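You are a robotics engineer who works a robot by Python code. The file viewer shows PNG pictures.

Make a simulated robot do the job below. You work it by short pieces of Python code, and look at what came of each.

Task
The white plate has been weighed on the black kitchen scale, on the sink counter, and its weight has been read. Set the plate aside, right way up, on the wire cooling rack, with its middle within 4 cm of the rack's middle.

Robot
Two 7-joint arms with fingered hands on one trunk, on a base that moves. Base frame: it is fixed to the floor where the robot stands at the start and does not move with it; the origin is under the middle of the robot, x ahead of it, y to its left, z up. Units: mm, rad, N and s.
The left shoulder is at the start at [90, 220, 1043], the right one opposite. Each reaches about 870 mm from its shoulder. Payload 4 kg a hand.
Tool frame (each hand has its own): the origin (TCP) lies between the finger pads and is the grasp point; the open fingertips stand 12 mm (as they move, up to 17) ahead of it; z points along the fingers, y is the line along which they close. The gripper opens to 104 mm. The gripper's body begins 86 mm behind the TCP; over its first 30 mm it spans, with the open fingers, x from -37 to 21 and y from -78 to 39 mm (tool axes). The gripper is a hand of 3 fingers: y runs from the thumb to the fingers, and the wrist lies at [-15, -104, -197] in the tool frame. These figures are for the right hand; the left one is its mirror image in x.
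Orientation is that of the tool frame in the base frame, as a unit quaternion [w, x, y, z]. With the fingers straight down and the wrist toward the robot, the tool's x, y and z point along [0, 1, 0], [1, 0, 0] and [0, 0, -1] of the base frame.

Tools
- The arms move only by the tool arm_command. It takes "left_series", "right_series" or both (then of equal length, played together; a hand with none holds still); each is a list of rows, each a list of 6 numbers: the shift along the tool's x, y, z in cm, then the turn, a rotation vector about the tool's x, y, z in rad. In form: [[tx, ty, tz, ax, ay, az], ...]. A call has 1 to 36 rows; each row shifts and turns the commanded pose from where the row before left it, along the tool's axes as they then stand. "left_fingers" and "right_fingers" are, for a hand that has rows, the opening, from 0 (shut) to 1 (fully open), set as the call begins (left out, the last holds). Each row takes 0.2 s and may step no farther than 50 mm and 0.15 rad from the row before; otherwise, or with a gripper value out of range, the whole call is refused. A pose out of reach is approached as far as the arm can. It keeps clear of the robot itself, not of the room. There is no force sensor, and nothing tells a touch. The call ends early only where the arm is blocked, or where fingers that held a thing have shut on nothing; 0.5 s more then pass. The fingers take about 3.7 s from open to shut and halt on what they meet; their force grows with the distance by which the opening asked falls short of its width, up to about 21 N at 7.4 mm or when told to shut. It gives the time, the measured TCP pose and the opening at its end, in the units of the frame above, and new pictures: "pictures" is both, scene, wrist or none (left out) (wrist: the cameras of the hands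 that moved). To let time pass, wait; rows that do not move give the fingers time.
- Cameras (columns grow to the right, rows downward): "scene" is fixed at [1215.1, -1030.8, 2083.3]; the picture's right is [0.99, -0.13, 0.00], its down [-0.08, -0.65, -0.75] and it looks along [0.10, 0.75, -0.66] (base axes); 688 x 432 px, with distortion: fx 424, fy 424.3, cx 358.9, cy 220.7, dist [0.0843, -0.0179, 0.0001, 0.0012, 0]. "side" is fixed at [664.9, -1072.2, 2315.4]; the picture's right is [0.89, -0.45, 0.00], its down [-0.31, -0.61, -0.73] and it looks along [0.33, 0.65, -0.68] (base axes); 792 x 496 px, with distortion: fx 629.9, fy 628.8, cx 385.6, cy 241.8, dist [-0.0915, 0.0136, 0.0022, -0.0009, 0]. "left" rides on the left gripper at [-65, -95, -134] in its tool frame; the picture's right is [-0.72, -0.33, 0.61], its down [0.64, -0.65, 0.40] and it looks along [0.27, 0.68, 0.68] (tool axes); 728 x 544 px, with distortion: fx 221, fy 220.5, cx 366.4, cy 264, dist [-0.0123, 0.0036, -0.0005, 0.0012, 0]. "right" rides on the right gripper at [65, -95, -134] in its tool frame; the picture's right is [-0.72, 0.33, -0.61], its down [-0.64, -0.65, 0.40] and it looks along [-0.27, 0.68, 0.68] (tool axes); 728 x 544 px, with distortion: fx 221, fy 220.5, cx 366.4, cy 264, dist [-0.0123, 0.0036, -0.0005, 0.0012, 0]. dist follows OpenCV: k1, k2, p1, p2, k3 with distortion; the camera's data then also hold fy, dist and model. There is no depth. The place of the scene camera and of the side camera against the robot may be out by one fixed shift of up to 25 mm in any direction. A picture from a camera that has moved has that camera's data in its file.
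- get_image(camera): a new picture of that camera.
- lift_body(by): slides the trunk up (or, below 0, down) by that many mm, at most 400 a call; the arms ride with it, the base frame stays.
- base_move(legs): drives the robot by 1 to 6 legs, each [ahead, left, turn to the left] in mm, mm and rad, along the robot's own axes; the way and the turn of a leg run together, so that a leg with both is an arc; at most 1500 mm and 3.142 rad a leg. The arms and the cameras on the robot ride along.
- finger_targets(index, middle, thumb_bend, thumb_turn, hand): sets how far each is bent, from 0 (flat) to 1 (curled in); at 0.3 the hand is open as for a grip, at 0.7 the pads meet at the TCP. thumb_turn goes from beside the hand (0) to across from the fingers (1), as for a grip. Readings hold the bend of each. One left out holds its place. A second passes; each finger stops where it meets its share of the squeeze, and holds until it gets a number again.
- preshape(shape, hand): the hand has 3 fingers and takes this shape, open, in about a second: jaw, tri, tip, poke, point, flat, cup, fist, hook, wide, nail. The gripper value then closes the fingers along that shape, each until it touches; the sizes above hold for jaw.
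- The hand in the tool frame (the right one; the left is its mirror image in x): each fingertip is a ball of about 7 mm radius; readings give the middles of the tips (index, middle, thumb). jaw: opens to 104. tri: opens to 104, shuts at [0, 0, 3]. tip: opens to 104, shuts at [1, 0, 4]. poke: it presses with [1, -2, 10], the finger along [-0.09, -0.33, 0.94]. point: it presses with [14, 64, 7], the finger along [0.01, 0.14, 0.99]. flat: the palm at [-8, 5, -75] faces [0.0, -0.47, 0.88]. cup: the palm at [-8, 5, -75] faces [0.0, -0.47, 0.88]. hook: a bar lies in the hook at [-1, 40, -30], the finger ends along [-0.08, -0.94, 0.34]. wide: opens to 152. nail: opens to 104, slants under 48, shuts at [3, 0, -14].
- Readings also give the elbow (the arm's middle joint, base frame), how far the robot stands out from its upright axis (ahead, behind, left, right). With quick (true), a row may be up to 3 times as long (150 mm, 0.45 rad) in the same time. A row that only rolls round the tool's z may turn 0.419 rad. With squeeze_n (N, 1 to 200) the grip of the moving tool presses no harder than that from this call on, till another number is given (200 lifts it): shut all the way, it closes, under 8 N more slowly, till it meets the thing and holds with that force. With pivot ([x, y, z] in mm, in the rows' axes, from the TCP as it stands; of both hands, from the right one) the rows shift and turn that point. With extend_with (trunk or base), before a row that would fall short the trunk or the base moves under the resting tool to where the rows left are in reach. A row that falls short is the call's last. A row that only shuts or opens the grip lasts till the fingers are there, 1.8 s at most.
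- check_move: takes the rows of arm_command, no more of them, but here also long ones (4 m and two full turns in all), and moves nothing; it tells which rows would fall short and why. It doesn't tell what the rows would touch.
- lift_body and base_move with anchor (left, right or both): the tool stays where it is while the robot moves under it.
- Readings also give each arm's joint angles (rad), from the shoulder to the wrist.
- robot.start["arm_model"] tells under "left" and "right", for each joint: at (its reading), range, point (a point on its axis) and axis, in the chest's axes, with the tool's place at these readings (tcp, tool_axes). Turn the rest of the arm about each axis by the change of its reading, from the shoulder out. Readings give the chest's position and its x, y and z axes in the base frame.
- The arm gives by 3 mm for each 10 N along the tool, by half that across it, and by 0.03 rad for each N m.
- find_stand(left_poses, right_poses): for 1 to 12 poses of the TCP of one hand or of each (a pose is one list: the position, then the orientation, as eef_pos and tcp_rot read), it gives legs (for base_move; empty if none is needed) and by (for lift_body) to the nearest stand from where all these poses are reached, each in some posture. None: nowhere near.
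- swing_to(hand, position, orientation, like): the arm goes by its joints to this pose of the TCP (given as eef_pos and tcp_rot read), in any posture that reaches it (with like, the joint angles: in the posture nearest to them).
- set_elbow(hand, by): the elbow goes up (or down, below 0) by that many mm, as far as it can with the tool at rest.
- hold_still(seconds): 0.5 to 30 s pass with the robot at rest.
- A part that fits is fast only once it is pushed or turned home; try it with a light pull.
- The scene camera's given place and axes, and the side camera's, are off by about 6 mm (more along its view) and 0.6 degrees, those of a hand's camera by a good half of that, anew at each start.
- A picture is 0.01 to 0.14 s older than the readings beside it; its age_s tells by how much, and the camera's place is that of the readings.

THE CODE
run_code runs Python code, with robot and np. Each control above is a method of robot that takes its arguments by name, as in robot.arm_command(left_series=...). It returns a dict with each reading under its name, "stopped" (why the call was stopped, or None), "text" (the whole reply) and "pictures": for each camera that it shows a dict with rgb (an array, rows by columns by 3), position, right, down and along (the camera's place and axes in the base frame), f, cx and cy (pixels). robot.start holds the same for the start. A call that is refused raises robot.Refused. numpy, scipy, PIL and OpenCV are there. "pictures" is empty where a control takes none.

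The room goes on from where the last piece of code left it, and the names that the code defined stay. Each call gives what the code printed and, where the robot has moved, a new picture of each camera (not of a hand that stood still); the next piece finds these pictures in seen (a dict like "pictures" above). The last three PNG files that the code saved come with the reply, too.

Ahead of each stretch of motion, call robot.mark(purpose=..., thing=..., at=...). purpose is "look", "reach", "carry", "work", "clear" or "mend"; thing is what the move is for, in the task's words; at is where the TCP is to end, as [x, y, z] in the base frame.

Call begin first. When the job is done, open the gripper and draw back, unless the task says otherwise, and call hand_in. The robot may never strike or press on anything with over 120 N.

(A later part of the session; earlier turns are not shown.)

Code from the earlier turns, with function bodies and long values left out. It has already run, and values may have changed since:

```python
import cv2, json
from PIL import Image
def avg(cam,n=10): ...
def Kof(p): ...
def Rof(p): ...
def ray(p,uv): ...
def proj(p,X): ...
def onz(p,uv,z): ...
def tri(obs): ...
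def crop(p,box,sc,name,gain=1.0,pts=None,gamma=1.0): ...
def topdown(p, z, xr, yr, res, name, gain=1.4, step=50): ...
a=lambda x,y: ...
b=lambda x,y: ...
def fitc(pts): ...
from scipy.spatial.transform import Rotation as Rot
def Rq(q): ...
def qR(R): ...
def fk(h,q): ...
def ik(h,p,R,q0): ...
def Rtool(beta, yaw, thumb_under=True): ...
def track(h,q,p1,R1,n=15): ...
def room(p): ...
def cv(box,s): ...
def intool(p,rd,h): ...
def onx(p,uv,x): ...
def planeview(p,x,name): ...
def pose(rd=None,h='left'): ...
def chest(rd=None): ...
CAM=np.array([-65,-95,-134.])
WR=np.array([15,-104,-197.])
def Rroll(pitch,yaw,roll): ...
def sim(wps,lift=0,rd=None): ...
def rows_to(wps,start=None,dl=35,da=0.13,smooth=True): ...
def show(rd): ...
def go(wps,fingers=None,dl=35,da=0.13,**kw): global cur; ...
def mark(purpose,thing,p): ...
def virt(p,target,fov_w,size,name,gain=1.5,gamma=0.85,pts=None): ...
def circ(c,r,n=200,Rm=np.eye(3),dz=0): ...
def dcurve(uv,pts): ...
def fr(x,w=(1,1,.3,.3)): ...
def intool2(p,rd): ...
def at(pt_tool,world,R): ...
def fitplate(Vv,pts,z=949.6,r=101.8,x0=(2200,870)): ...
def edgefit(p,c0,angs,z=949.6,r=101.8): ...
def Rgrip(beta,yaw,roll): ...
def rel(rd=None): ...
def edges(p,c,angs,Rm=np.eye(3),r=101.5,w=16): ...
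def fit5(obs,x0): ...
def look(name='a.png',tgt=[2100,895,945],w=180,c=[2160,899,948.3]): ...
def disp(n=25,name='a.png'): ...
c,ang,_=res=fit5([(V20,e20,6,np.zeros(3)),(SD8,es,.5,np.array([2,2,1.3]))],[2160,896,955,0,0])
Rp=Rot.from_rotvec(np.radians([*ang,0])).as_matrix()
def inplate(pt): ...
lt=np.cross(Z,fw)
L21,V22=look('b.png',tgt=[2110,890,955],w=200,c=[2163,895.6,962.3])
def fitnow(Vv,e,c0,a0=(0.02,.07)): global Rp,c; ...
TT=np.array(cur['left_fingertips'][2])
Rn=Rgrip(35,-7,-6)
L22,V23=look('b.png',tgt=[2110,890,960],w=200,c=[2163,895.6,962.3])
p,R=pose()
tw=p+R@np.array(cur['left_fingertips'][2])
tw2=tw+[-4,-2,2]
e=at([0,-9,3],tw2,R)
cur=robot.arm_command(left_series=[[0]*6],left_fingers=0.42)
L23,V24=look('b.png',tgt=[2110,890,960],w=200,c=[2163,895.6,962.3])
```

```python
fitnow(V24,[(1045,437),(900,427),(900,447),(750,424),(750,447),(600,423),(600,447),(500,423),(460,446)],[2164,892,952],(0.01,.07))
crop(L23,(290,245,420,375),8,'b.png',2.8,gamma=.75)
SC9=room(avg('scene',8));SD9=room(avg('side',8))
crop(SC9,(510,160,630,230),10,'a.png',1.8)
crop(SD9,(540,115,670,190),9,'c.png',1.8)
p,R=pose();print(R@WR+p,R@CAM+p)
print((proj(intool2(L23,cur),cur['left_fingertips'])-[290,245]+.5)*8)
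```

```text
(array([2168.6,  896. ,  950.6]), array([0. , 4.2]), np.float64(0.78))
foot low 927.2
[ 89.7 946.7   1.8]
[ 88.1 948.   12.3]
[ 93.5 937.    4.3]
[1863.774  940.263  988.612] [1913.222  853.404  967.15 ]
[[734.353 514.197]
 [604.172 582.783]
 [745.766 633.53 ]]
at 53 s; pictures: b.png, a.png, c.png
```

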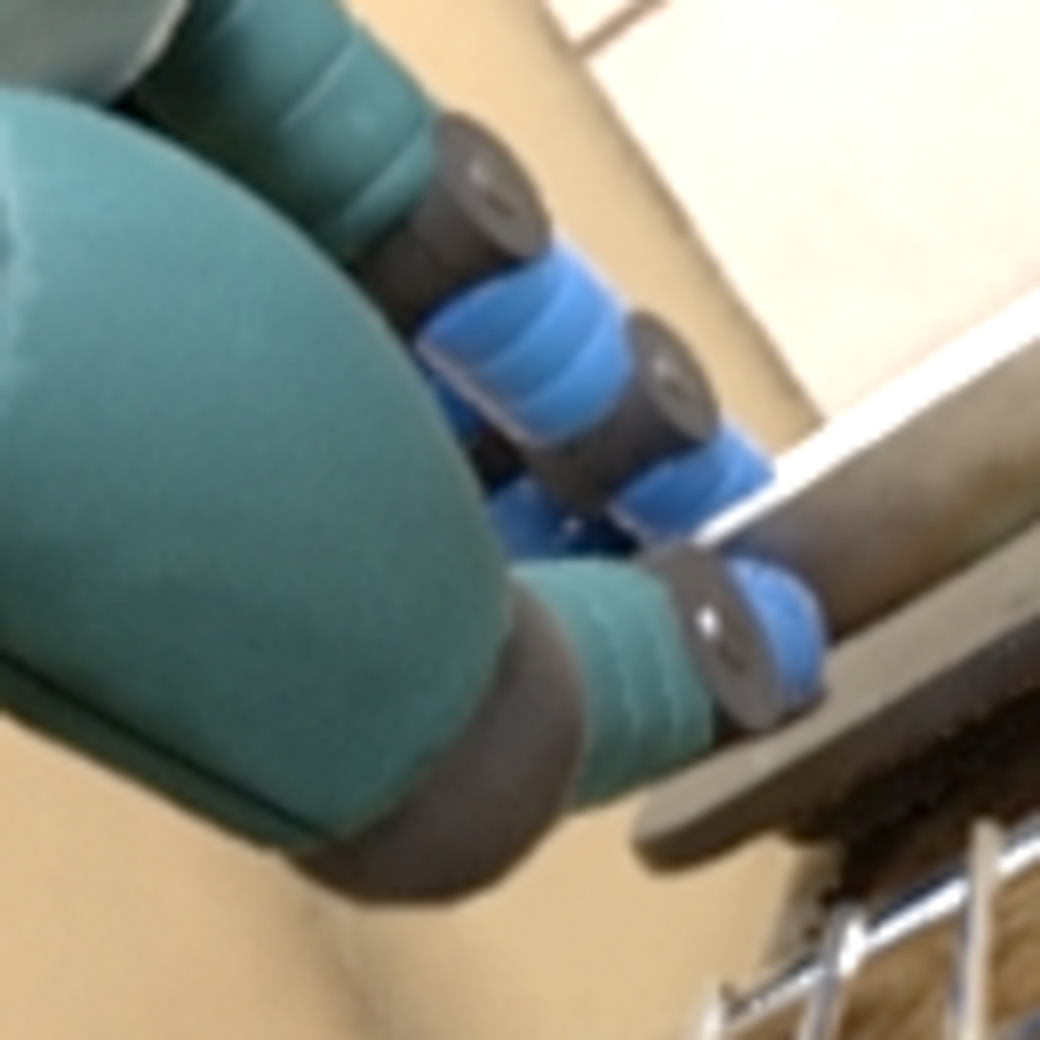

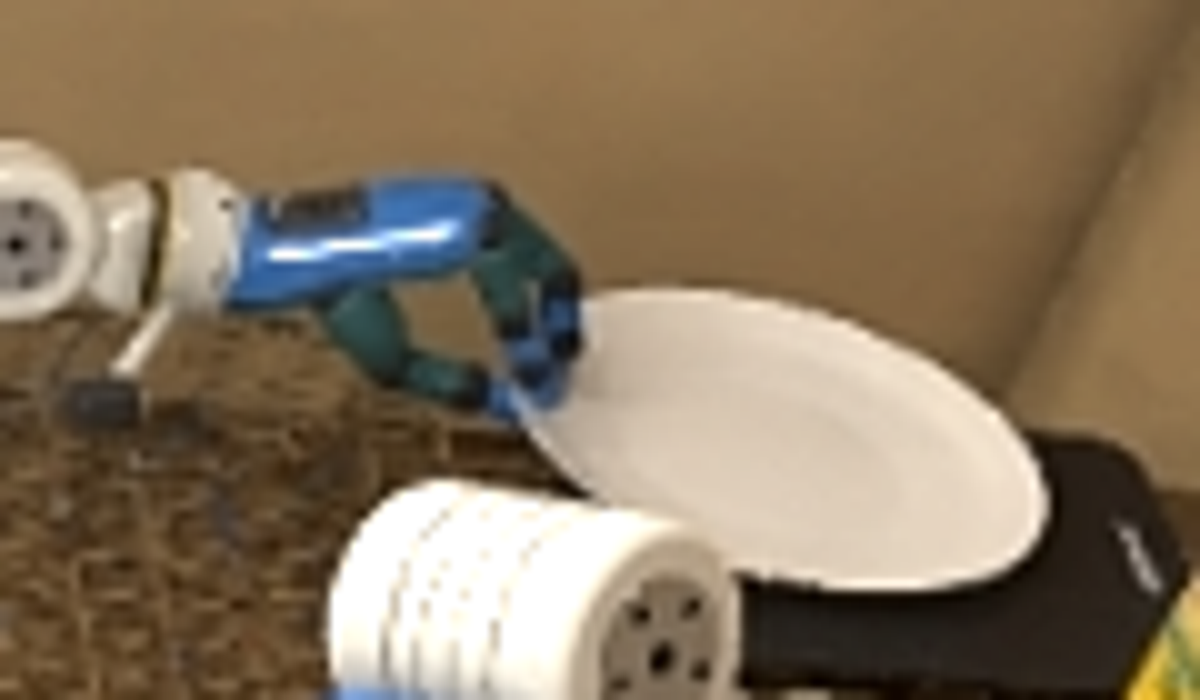

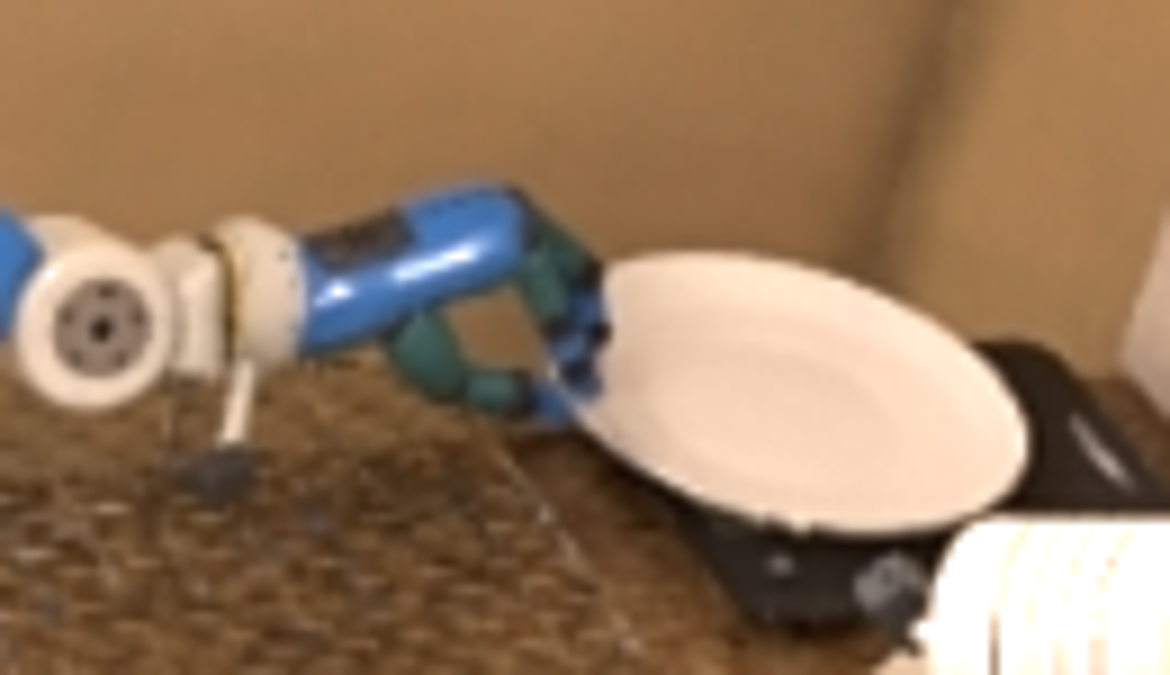

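```python
p,R=pose();TT=np.array(cur['left_fingertips'][2]);tw=p+R@TT
Rn=Rgrip(42,-7,-7)
e=at(TT,[tw[0]-12,tw[1]+1,939.5],Rn)
mark("mend","white plate",e)
go([(e,Rn)],dl=4,da=0.03);rel()
cur=robot.arm_command(left_series=[[0,0.03,0,0,0,0]]*7,left_fingers=0.28);show(cur);rel()
L24,V25=look('b.png',tgt=[2100,890,950],w=200,c=[2156,895,948.3]);rd24=cur
SD10=room(avg('side',5));print(edgefit(SD10,(2158,897),np.arange(-140,110,8)))
```

```text
4 rows
stopped None t 54.5 tcp [2071.   905.3  954. ] z [ 0.744 -0.114 -0.659] y [0.666 0.034 0.745]
gap 0.3 bend [0.73, 0.73, 0.62, 1.0] tips [[-4.7, -7.0, -0.6], [11.0, -2.8, 1.4], [0.3, -18.3, 1.6]]
tips room [[2065.6, 900.5, 949.7], [2070.9, 916.0, 949.9], [2060.0, 904.8, 939.3]]
q [1.299, 1.639, -1.546, 1.665, 2.421, 0.298, -0.501] elbow [1549.  986. 1103.] chest [1366.  467. 1023.]
r,lat,z [[99.2, -7.7, 949.7], [95.9, 8.4, 949.9], [105.3, -4.1, 939.3]]
stopped None t 57.1 tcp [2074.3  905.9  954.2] z [ 0.738 -0.121 -0.664] y [0.672 0.035 0.74 ]
gap 33.2 bend [0.59, 0.59, 0.56, 1.0] tips [[-5.7, 21.0, 4.6], [11.5, 21.8, 4.7], [0.2, -25.8, 3.2]]
tips room [[2091.4, 900.4, 967.3], [2093.1, 917.5, 966.0], [2059.3, 904.8, 933.0]]
q [1.306, 1.635, -1.55, 1.656, 2.433, 0.288, -0.506] elbow [1552.  987. 1104.] chest [1366.  467. 1023.]
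r,lat,z [[73.6, -4.6, 967.3], [73.9, 12.6, 966.0], [106.0, -4.2, 933.0]]
(array([2158.784,  896.295,  100.561]), np.float64(2.5417755258632484))
at 57 s; pictures: scene, left, side, b.png
```

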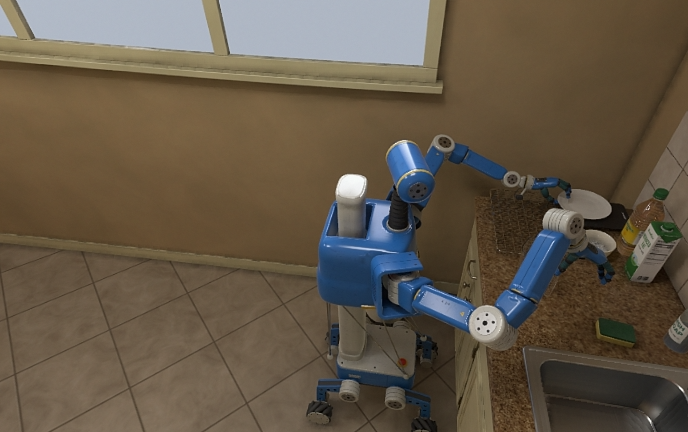

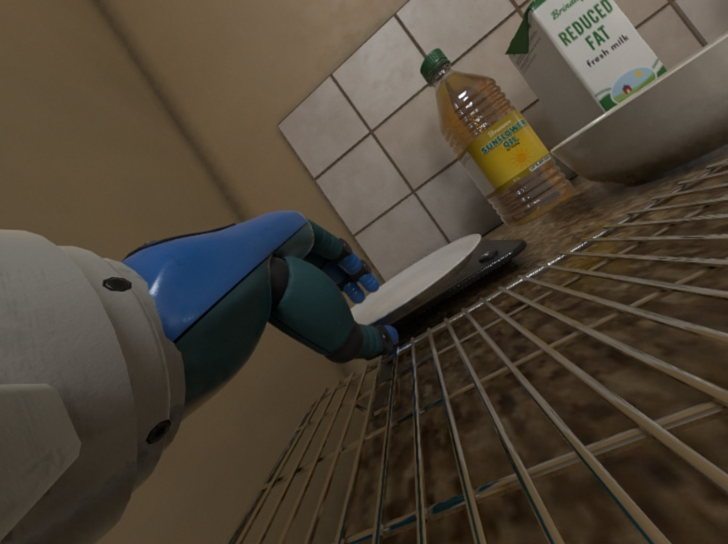

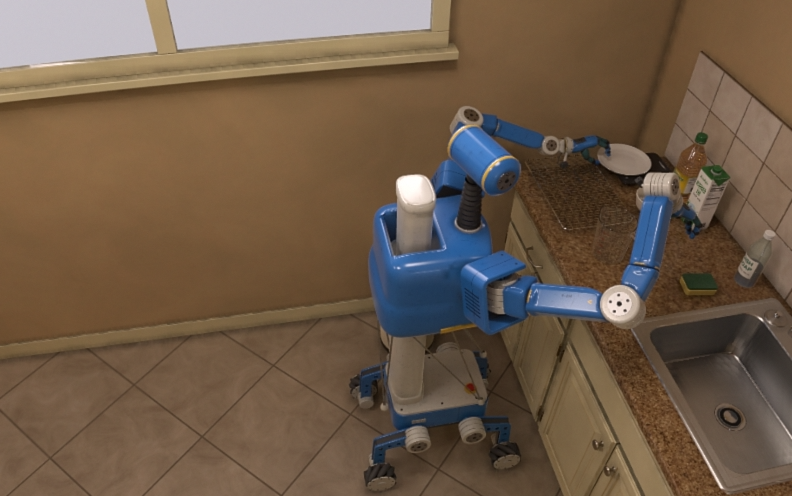

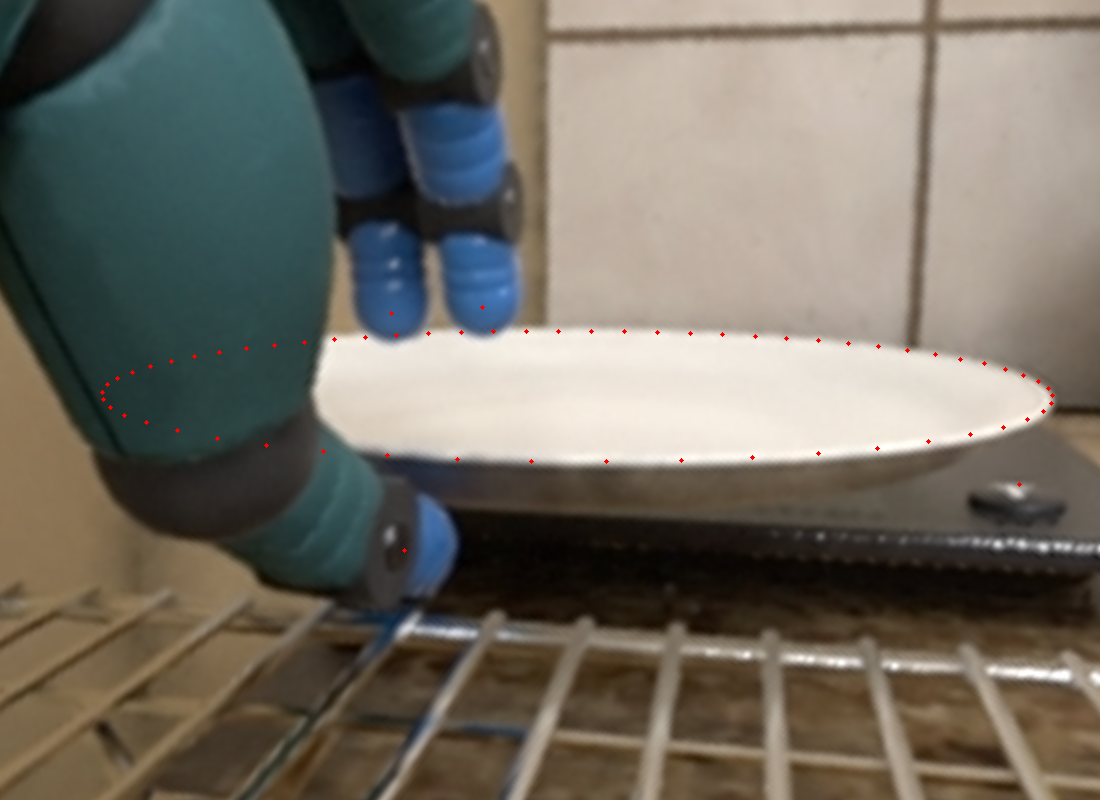

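```python
PC=np.array([2156,895.,0])
TT=np.array([0.2,-22.5,3.2])
R1_=Rgrip(41,-7,-8);R2_=Rgrip(39.5,-7,-8)
mark("reach","white plate",at(TT,[2092,910,924.5],R2_))
go([(at(TT,[2064,906,934.5],R1_),R1_,1.5),(at(TT,[2077,908.5,928.8],R1_),R1_,5)],fingers=0.24);rel()
TT=np.array(cur['left_fingertips'][2])
go([(at(TT,[2084,909.5,926.2],R2_),R2_,4),(at(TT,[2091.5,910,924.6],R2_),R2_,4)]);rel()
L25,V26=look('b.png',tgt=[2100,890,950],w=200,c=[2156,895,948.3]);rd25=cur
SD10=room(avg('side',5));print(edgefit(SD10,(2158,897),np.arange(-140,110,8)))
```

```text
5 rows
stopped None t 58.6 tcp [2089.2  910.7  946.4] z [ 0.744 -0.116 -0.658] y [0.666 0.058 0.743]
gap 23.7 bend [0.61, 0.6, 0.61, 1.0] tips [[-6.2, 19.6, 3.7], [10.8, 20.4, 4.5], [0.0, -21.0, 2.5]]
tips room [[2104.7, 905.3, 959.3], [2106.7, 922.1, 957.3], [2077.1, 909.2, 929.1]]
q [1.281, 1.587, -1.531, 1.592, 2.405, 0.295, -0.469] elbow [1564.  982. 1097.] chest [1367.  467. 1023.]
r,lat,z [[52.1, 4.0, 959.3], [52.3, 20.9, 957.3], [80.1, 4.5, 929.1]]
4 rows
stopped None t 59.7 tcp [2102.1  911.   943.7] z [ 0.762 -0.128 -0.635] y [0.644 0.056 0.763]
gap 23.5 bend [0.61, 0.6, 0.62, 1.0] tips [[-6.2, 19.6, 3.7], [10.8, 20.4, 4.5], [-0.7, -21.1, 3.8]]
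tips room [[2117.1, 905.5, 957.1], [2119.3, 922.3, 955.1], [2091.3, 908.7, 925.3]]
q [1.216, 1.536, -1.463, 1.527, 2.279, 0.298, -0.367] elbow [1577.  978. 1082.] chest [1367.  467. 1023.]
r,lat,z [[39.9, 5.7, 957.1], [39.7, 22.6, 955.1], [65.9, 5.7, 925.3]]
(array([2164.374,  898.227,  102.066]), np.float64(2.569114035759133))
at 60 s; pictures: scene, left, side, b.png
```

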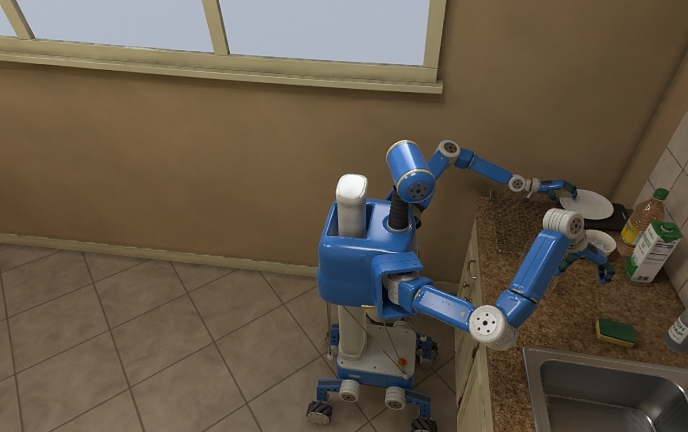

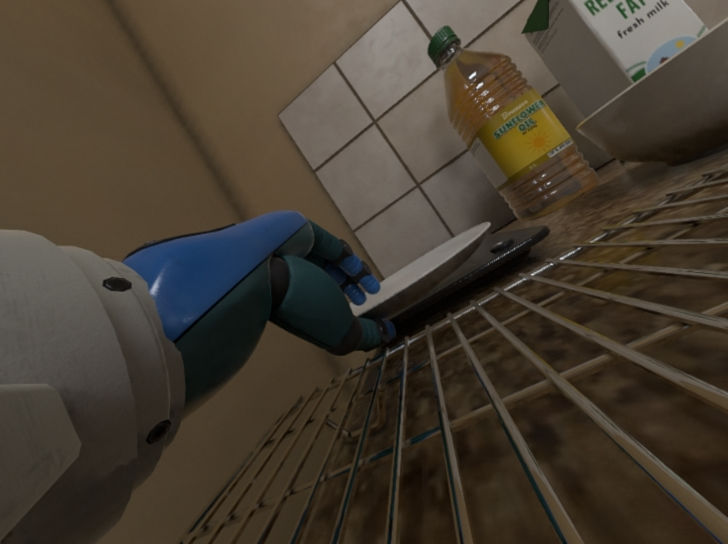

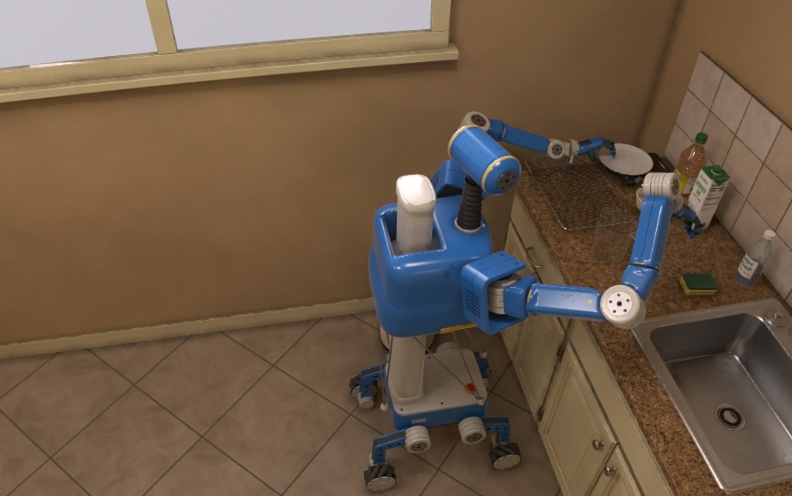

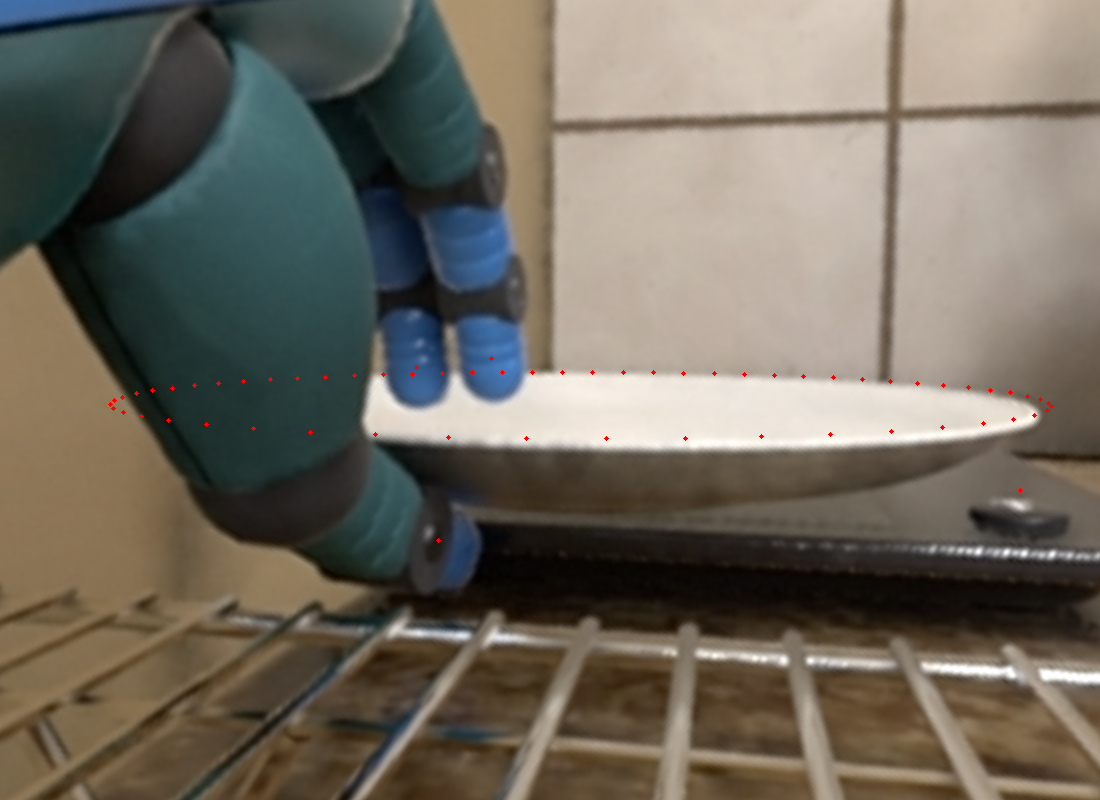

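```python
PC=np.array([2161,896.,0])
cur=robot.finger_targets(hand='left',index=0.838,middle=0.83);show(cur);rel()
cur=robot.hold_still(seconds=0.8);show(cur);rel()
L26,V27=look('b.png',tgt=[2100,890,950],w=200,c=[2161,896,948.3]);rd26=cur
SD10=room(avg('side',5));print(edgefit(SD10,(2161,897),np.arange(-140,110,8)))
crop(SD10,(540,115,670,190),9,'c.png',1.8)
```

```text
stopped None t 61.0 tcp [2102.5  910.   944.4] z [ 0.764 -0.126 -0.632] y [0.642 0.052 0.765]
gap 6.8 bend [0.8, 0.8, 0.58, 1.0] tips [[-4.1, -13.3, -15.1], [9.4, -11.4, -14.2], [1.4, -24.5, 3.1]]
tips room [[2082.1, 907.2, 944.3], [2084.9, 920.5, 943.5], [2089.2, 909.7, 923.5]]
q [1.216, 1.536, -1.463, 1.527, 2.278, 0.3, -0.367] elbow [1577.  978. 1082.] chest [1367.  467. 1023.]
r,lat,z [[79.6, 1.5, 944.3], [78.5, 15.1, 943.5], [72.9, 4.9, 923.5]]
stopped None t 61.8 tcp [2102.5  910.2  943.9] z [ 0.764 -0.126 -0.632] y [0.642 0.052 0.765]
gap 9.9 bend [0.82, 0.81, 0.55, 1.0] tips [[-3.4, -14.4, -18.6], [10.1, -12.9, -17.9], [0.1, -25.9, 3.4]]
tips room [[2078.8, 908.5, 945.1], [2081.2, 921.8, 944.1], [2088.5, 908.5, 921.9]]
q [1.215, 1.536, -1.461, 1.527, 2.274, 0.3, -0.363] elbow [1577.  978. 1082.] chest [1367.  467. 1023.]
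r,lat,z [[83.1, 2.3, 945.1], [82.4, 15.9, 944.1], [73.5, 3.6, 921.9]]
(array([2154.053,  907.479,  100.9  ]), np.float64(1.710305071721592))
at 62 s; pictures: scene, left, side, b.png, c.png
```

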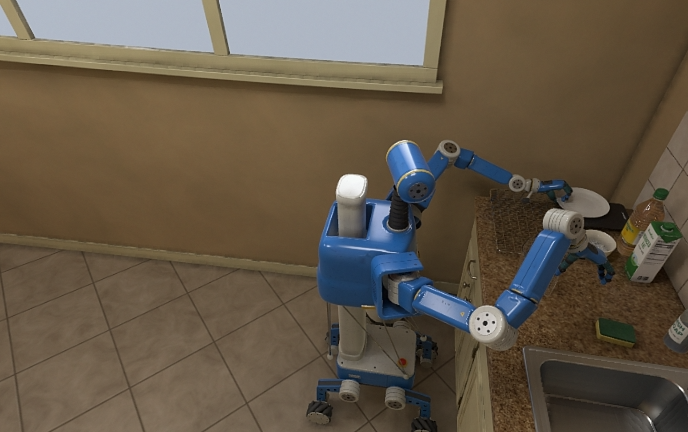

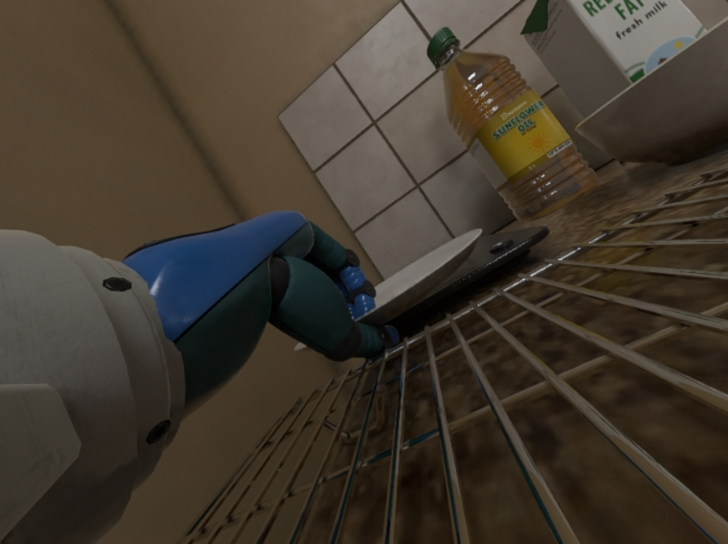

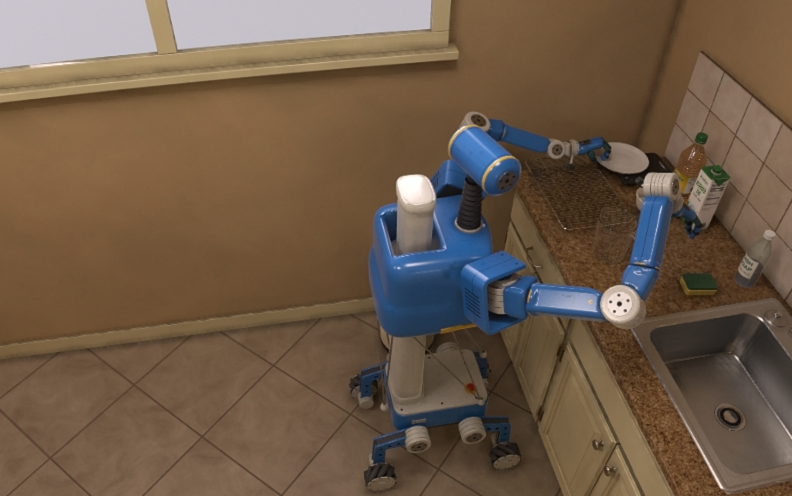

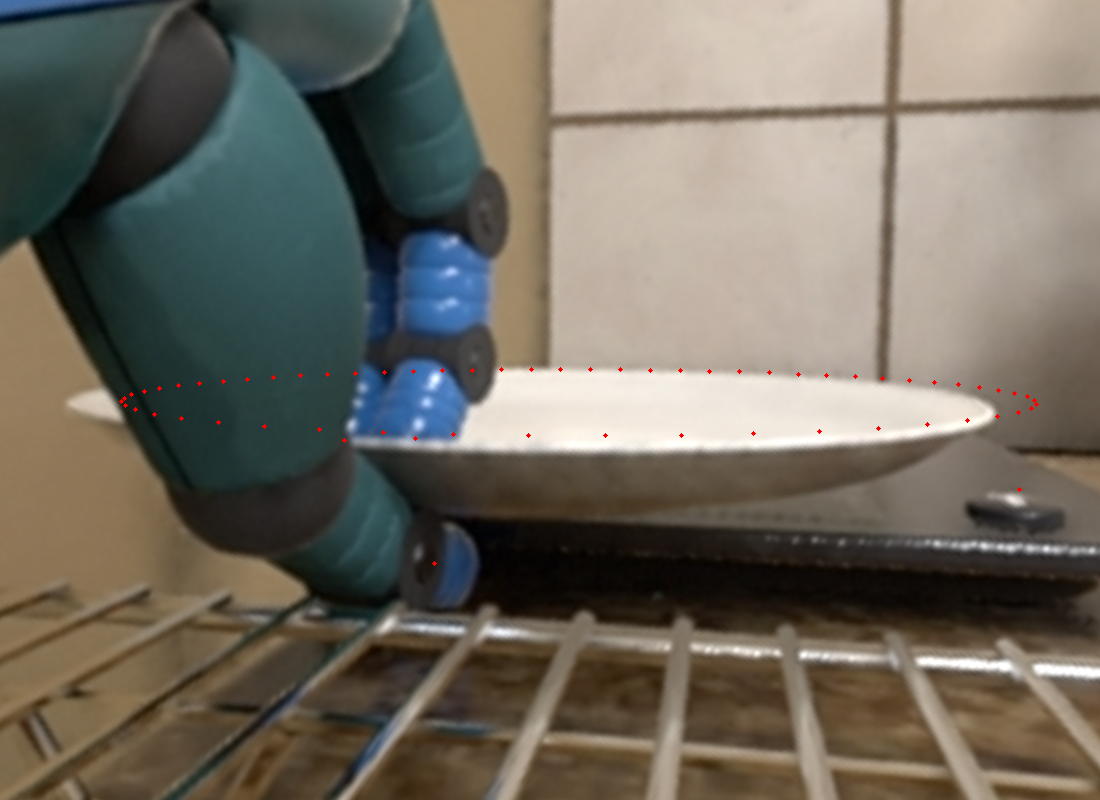

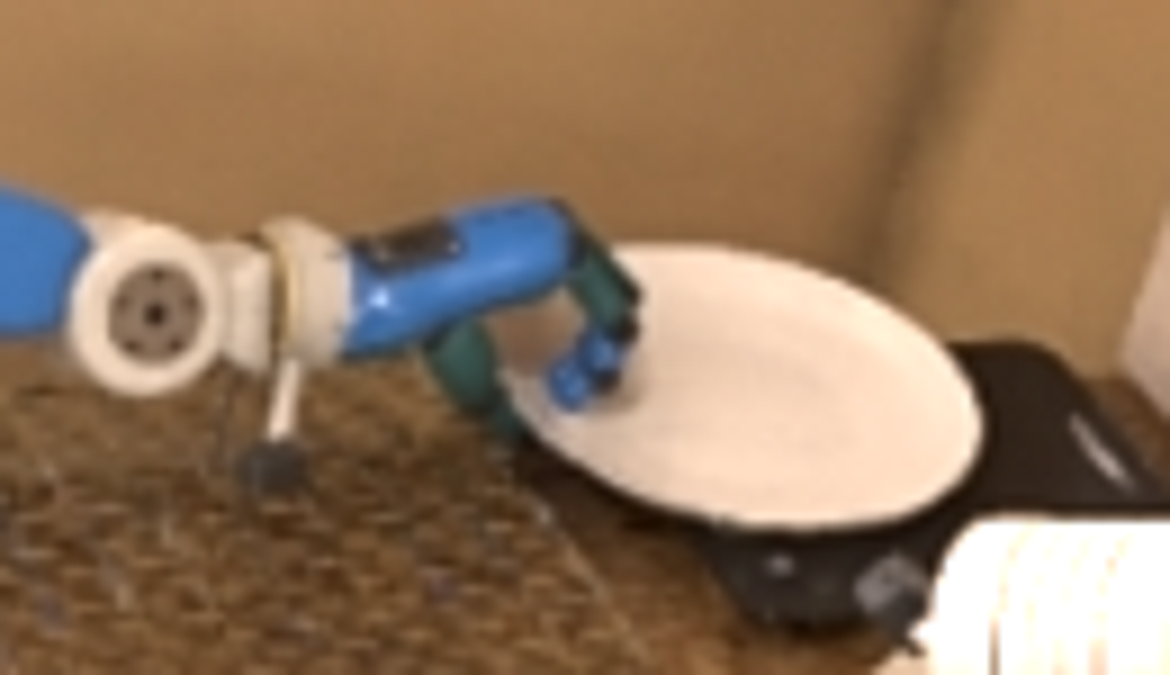

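```python
cur=robot.finger_targets(hand='left',index=0.875,middle=0.842);show(cur);rel()
p,R=pose()
mark("carry","white plate",[1872,800,960])
go([(p+[0,-3,14],R)],dl=4);rel()
L27,V28=look('b.png',tgt=[2100,895,955],w=210,c=[2152,902,955]);rd27=cur
disp()
SD11=room(avg('side',5))
crop(SD11,(540,115,670,190),9,'c.png',1.8)
```

```text
stopped None t 63.7 tcp [2102.9  911.2  942.9] z [ 0.763 -0.127 -0.633] y [0.643 0.054 0.764]
gap 12.6 bend [0.83, 0.83, 0.44, 1.0] tips [[-4.1, -14.7, -22.2], [10.3, -11.8, -21.9], [1.4, -26.3, 2.8]]
tips room [[2076.2, 909.1, 946.2], [2079.2, 923.5, 946.5], [2088.2, 910.8, 920.9]]
q [1.211, 1.536, -1.457, 1.525, 2.271, 0.302, -0.36] elbow [1578.  982. 1080.] chest [1367.  467. 1023.]
r,lat,z [[85.8, 2.7, 946.2], [84.5, 17.3, 946.5], [74.1, 5.8, 920.9]]
4 rows
stopped None t 65.0 tcp [2102.5  907.9  957.1] z [ 0.763 -0.127 -0.633] y [0.643 0.054 0.764]
gap 12.5 bend [0.83, 0.84, 0.44, 1.0] tips [[-4.5, -16.5, -21.7], [9.6, -14.0, -24.1], [0.8, -24.7, 2.6]]
tips room [[2075.0, 905.3, 958.8], [2075.7, 919.7, 960.5], [2088.6, 907.0, 936.5]]
q [1.26, 1.548, -1.485, 1.539, 2.339, 0.288, -0.415] elbow [1577.  980. 1087.] chest [1367.  467. 1023.]
r,lat,z [[86.5, -1.2, 958.8], [87.6, 13.2, 960.5], [73.2, 2.1, 936.5]]
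at 65 s; pictures: scene, left, side, b.png, a.png, c.png
```

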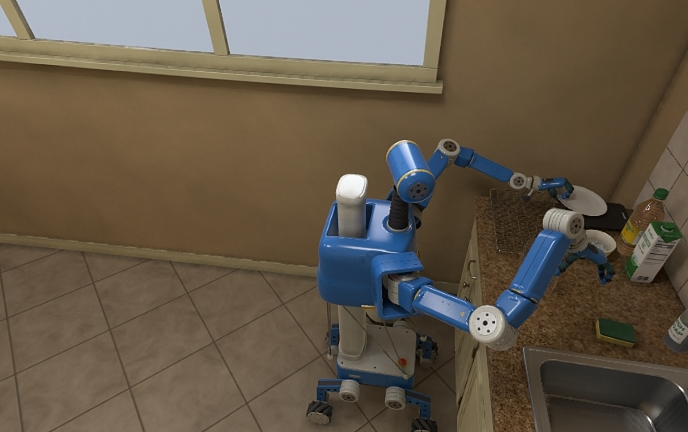

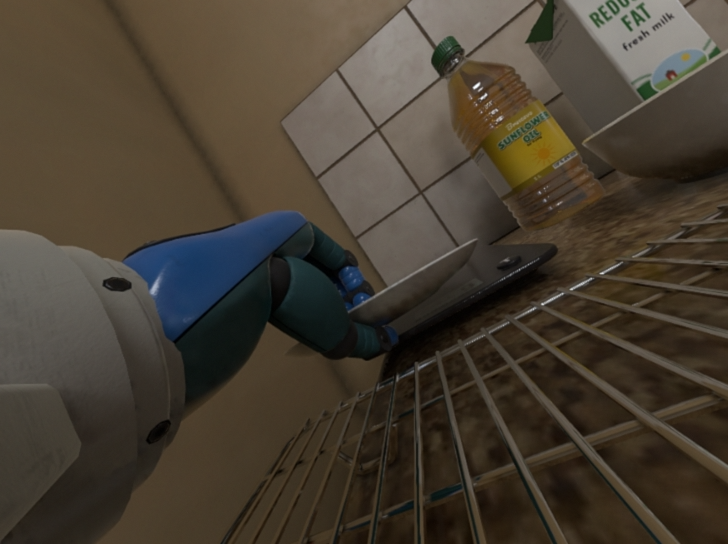

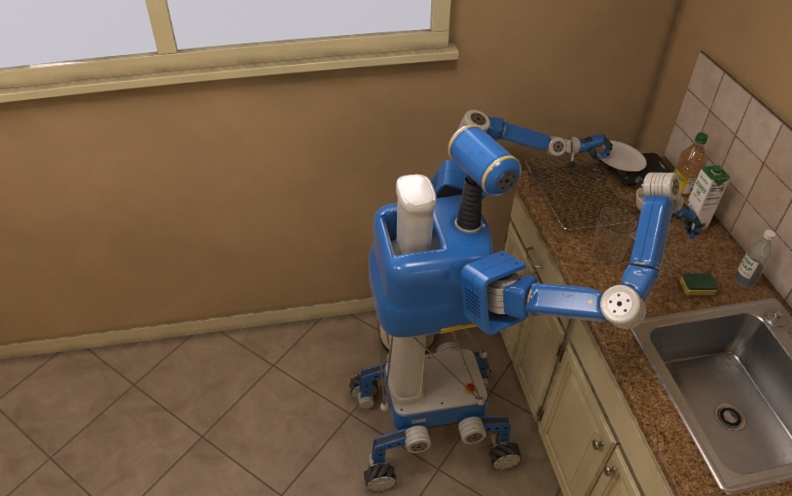

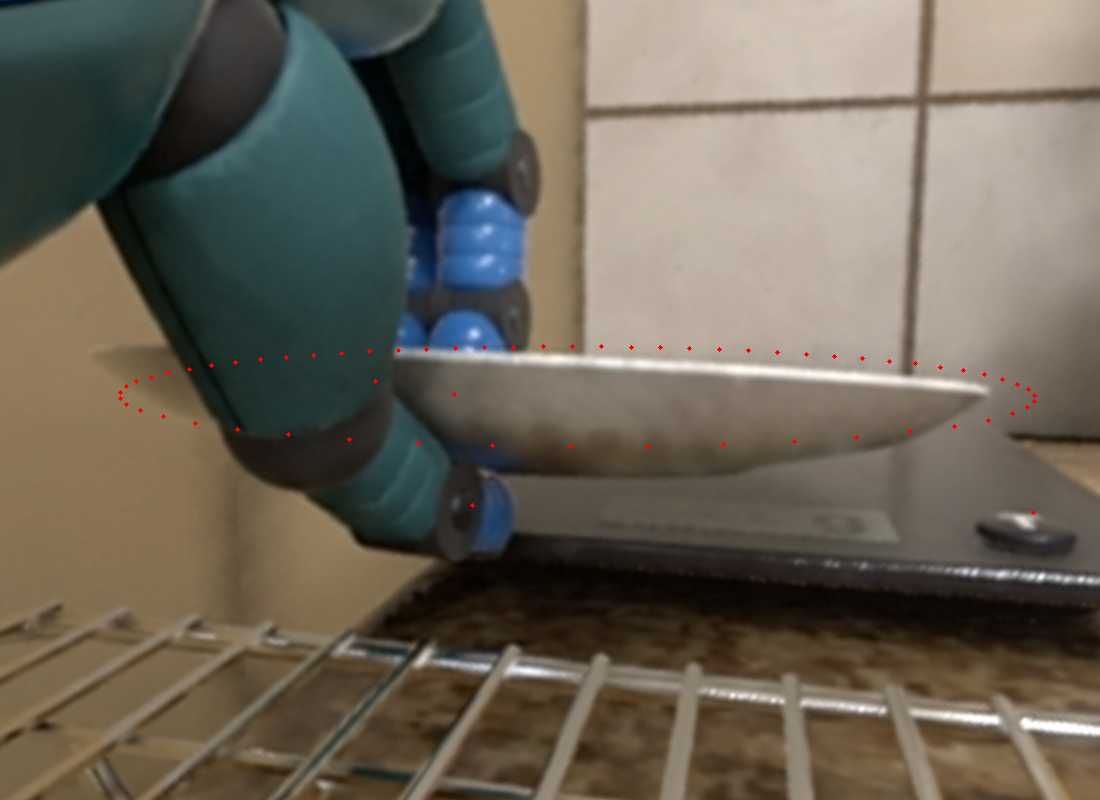

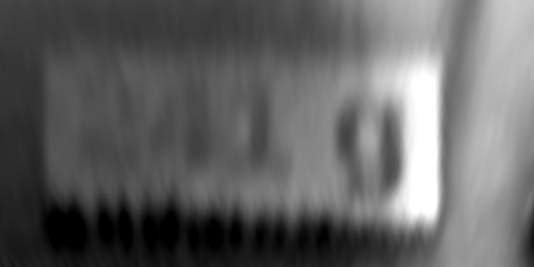

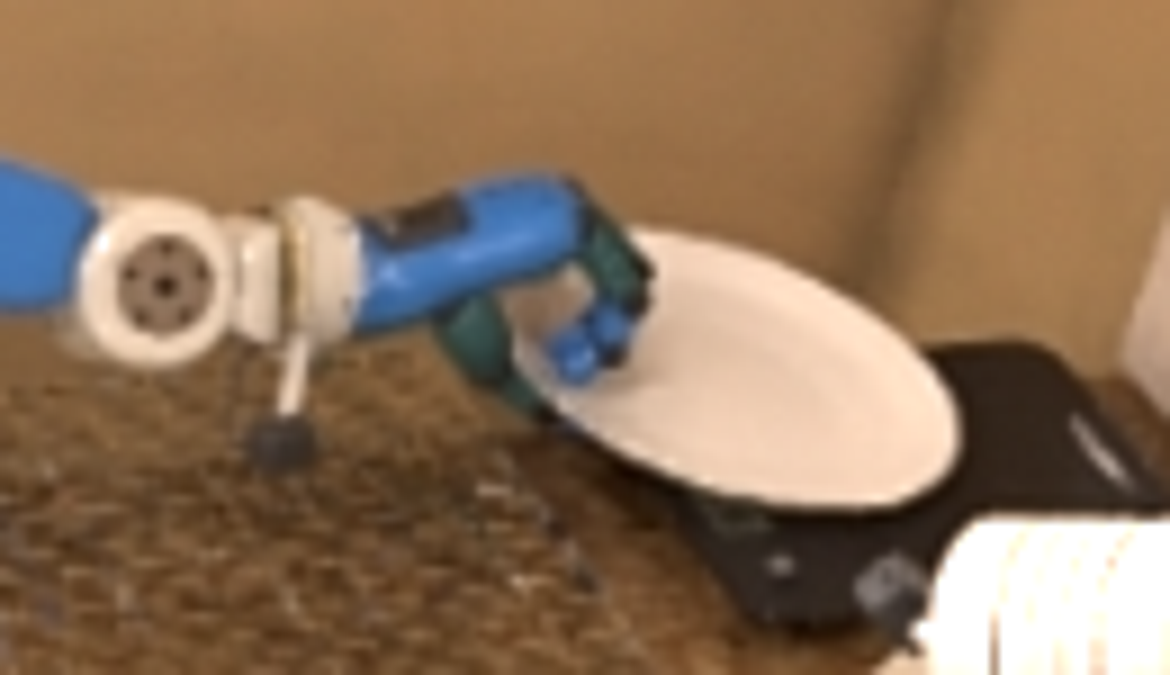

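```python
fitnow(V28,[(90,353),(130,345),(990,390),(900,376),(750,364),(600,355),(450,350),(900,386),(750,375),(600,366),(450,360)],[2147,903,955],(0.03,.13))
p,R=pose();print('lat COM rel thumb',(c-[0,0,10]-(p+R@np.array(cur['left_fingertips'][2])))@lt)
```

```text
(array([2145.4,  910.3,  955. ]), array([0.1, 7.2]), np.float64(1.1))
foot low 929.3
[ 70.5 943.3  -4.1]
[ 70.5 945.    7.7]
[ 54.1 922.8  -3.5]
lat COM rel thumb 10.150867663680314
at 65 s; pictures: none, as the robot has not moved
```

```python
p,R=pose();TT=np.array(cur['left_fingertips'][2]);tw=p+R@TT
Rn=Rgrip(31,-4,-4)
go([(at(TT,tw+[0,-14,15],Rn),Rn)],da=0.03);rel()
L28,V29=look('b.png',tgt=[2100,890,965],w=210,c=[2145,897,968]);rd28=cur
disp()
SD11=room(avg('side',5))
crop(SD11,(540,115,670,190),9,'c.png',1.8)
```

```text
6 rows
stopped None t 67.0 tcp [2099.5  894.   973.9] z [ 0.855 -0.075 -0.514] y [0.517 0.037 0.855]
gap 16.0 bend [0.83, 0.84, 0.43, 1.0] tips [[-6.2, -12.8, -22.1], [9.3, -11.6, -26.1], [0.6, -28.3, 3.8]]
tips room [[2073.7, 889.0, 974.7], [2071.6, 904.8, 976.7], [2088.2, 893.3, 947.7]]
q [1.232, 1.548, -1.478, 1.623, 2.311, 0.506, -0.468] elbow [1575.  984. 1084.] chest [1367.  468. 1021.]
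r,lat,z [[85.8, -17.6, 974.7], [89.8, -2.2, 976.7], [72.0, -11.6, 947.7]]
at 67 s; pictures: scene, left, side, b.png, a.png, c.png
```

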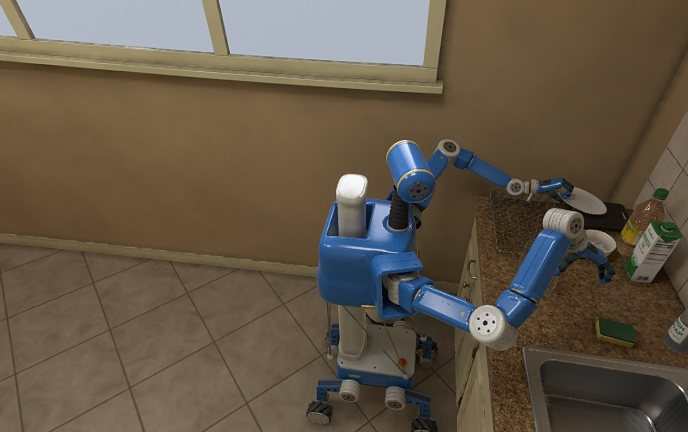

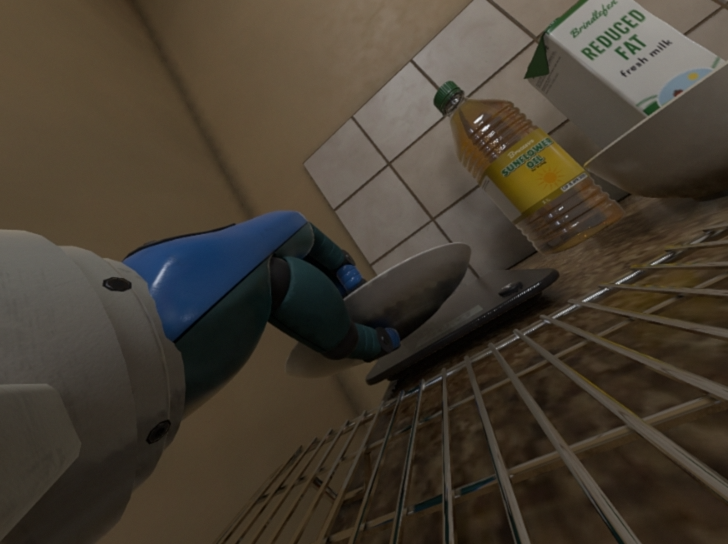

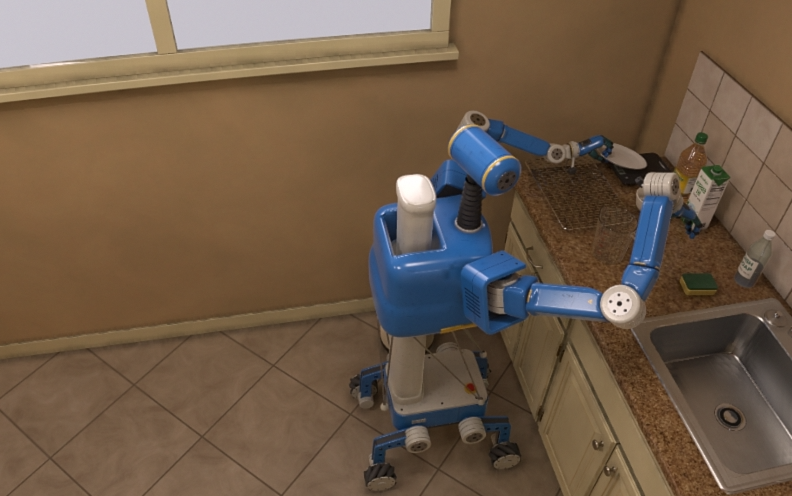

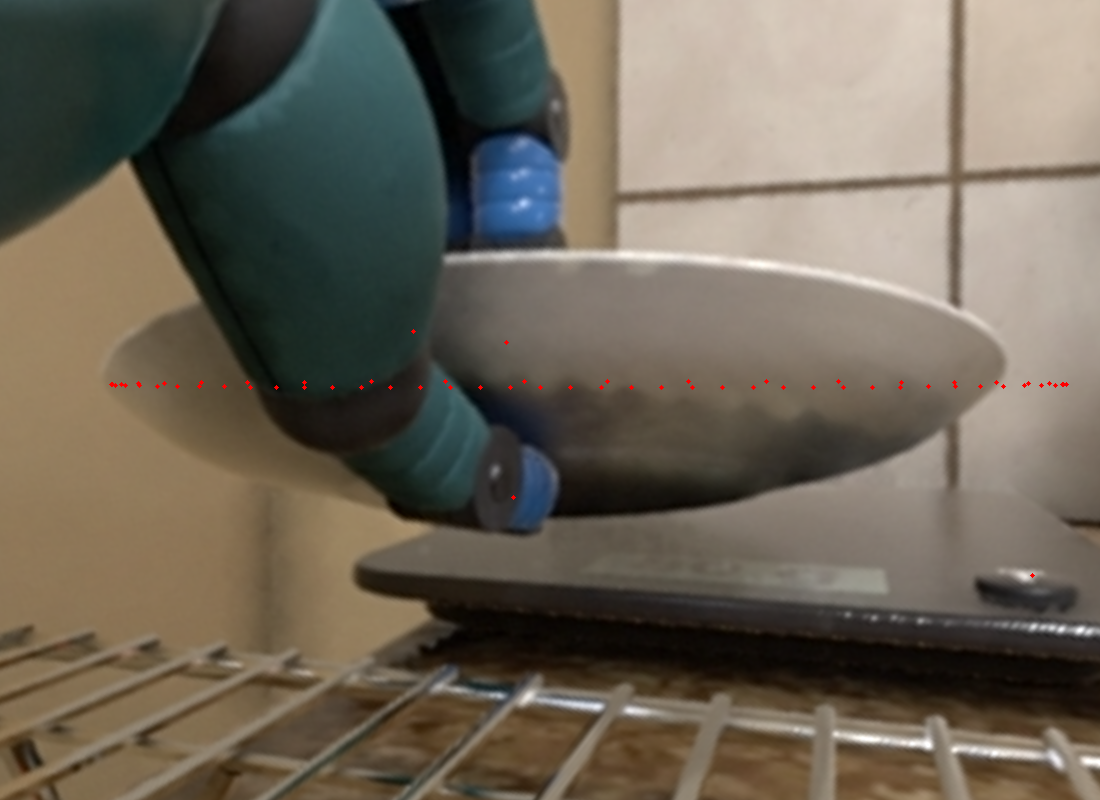

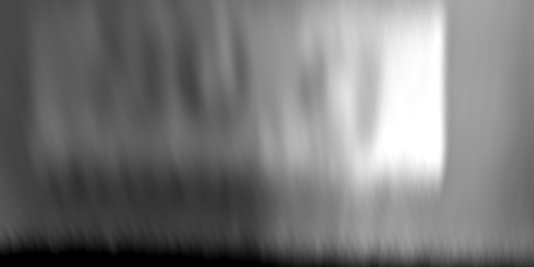

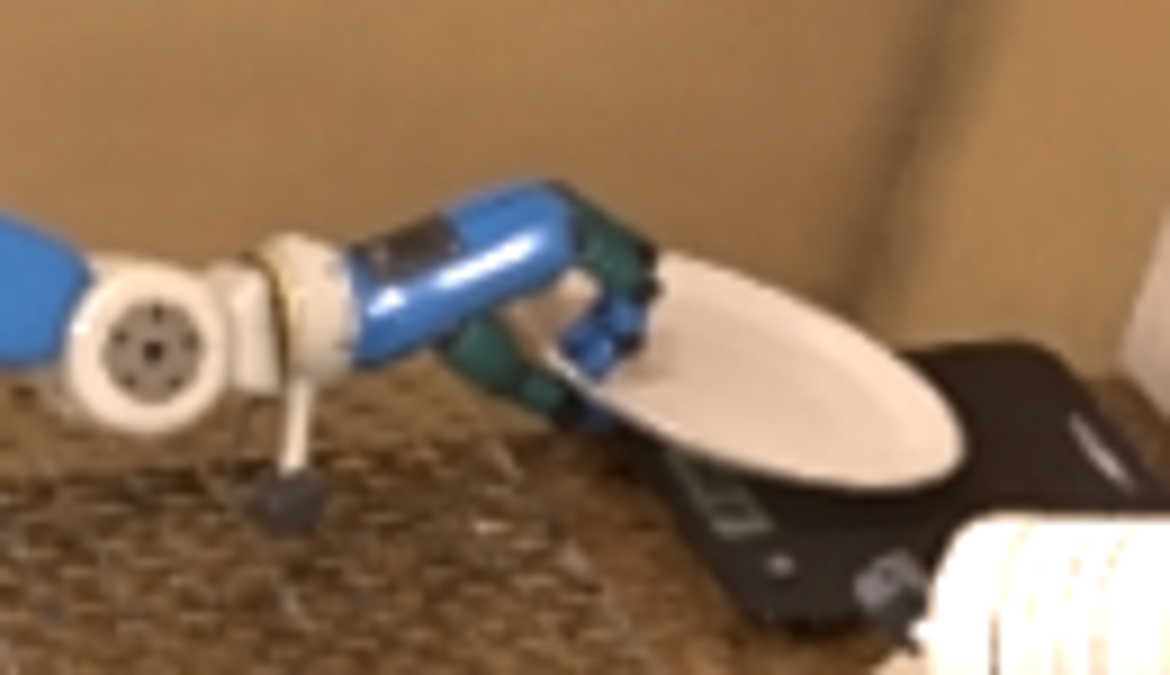

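```python
fitnow(V29,[(104,372),(125,338),(190,306),(460,253),(600,249),(750,256),(870,278),(960,310),(1007,360)],[2150,903,962],(-0.02,.25))
p,R=pose();print('COM - thumb',(c-Rp@[0,0,10]-(p+R@np.array(cur['left_fingertips'][2]))))
def disp(n=40,name='a.png',z=929.3):
    L=room(avg('left',n))
    xs=np.arange(2150,2100,-.25);ys=np.arange(895,815,-.15);X,Y=np.meshgrid(xs,ys,indexing='ij')
    uv=proj(L,np.c_[X.ravel(),Y.ravel(),np.full(X.size,z)]).reshape(*X.shape,2).astype(np.float32)
    g=cv2.remap(L['rgb'].mean(2).astype(np.float32),uv[...,0],uv[...,1],cv2.INTER_LANCZOS4)
    g=g/cv2.GaussianBlur(g,(0,0),35)
    lo,hi=np.percentile(g,[10,98]);Image.fromarray((np.clip((g-lo)/(hi-lo),0,1)*255).astype(np.uint8)).save(name)
disp()
R5=room(avg('right',10));crop(R5,(0,0,200,70),6,'b.png',2.2,gamma=.8)
crop(room(avg('scene',8)),(510,160,630,230),10,'c.png',1.8)
```

```text
(array([2144.8,  905.6,  961. ]), array([-4.8, 13.2]), np.float64(1.51))
foot low 930.2
[ 74.1 944.1 -13.3]
[ 74.8 946.8  -1.1]
[ 53.1 921.5 -11.6]
COM - thumb [54.353 11.515  3.591]
at 67 s; pictures: a.png, b.png, c.png
```

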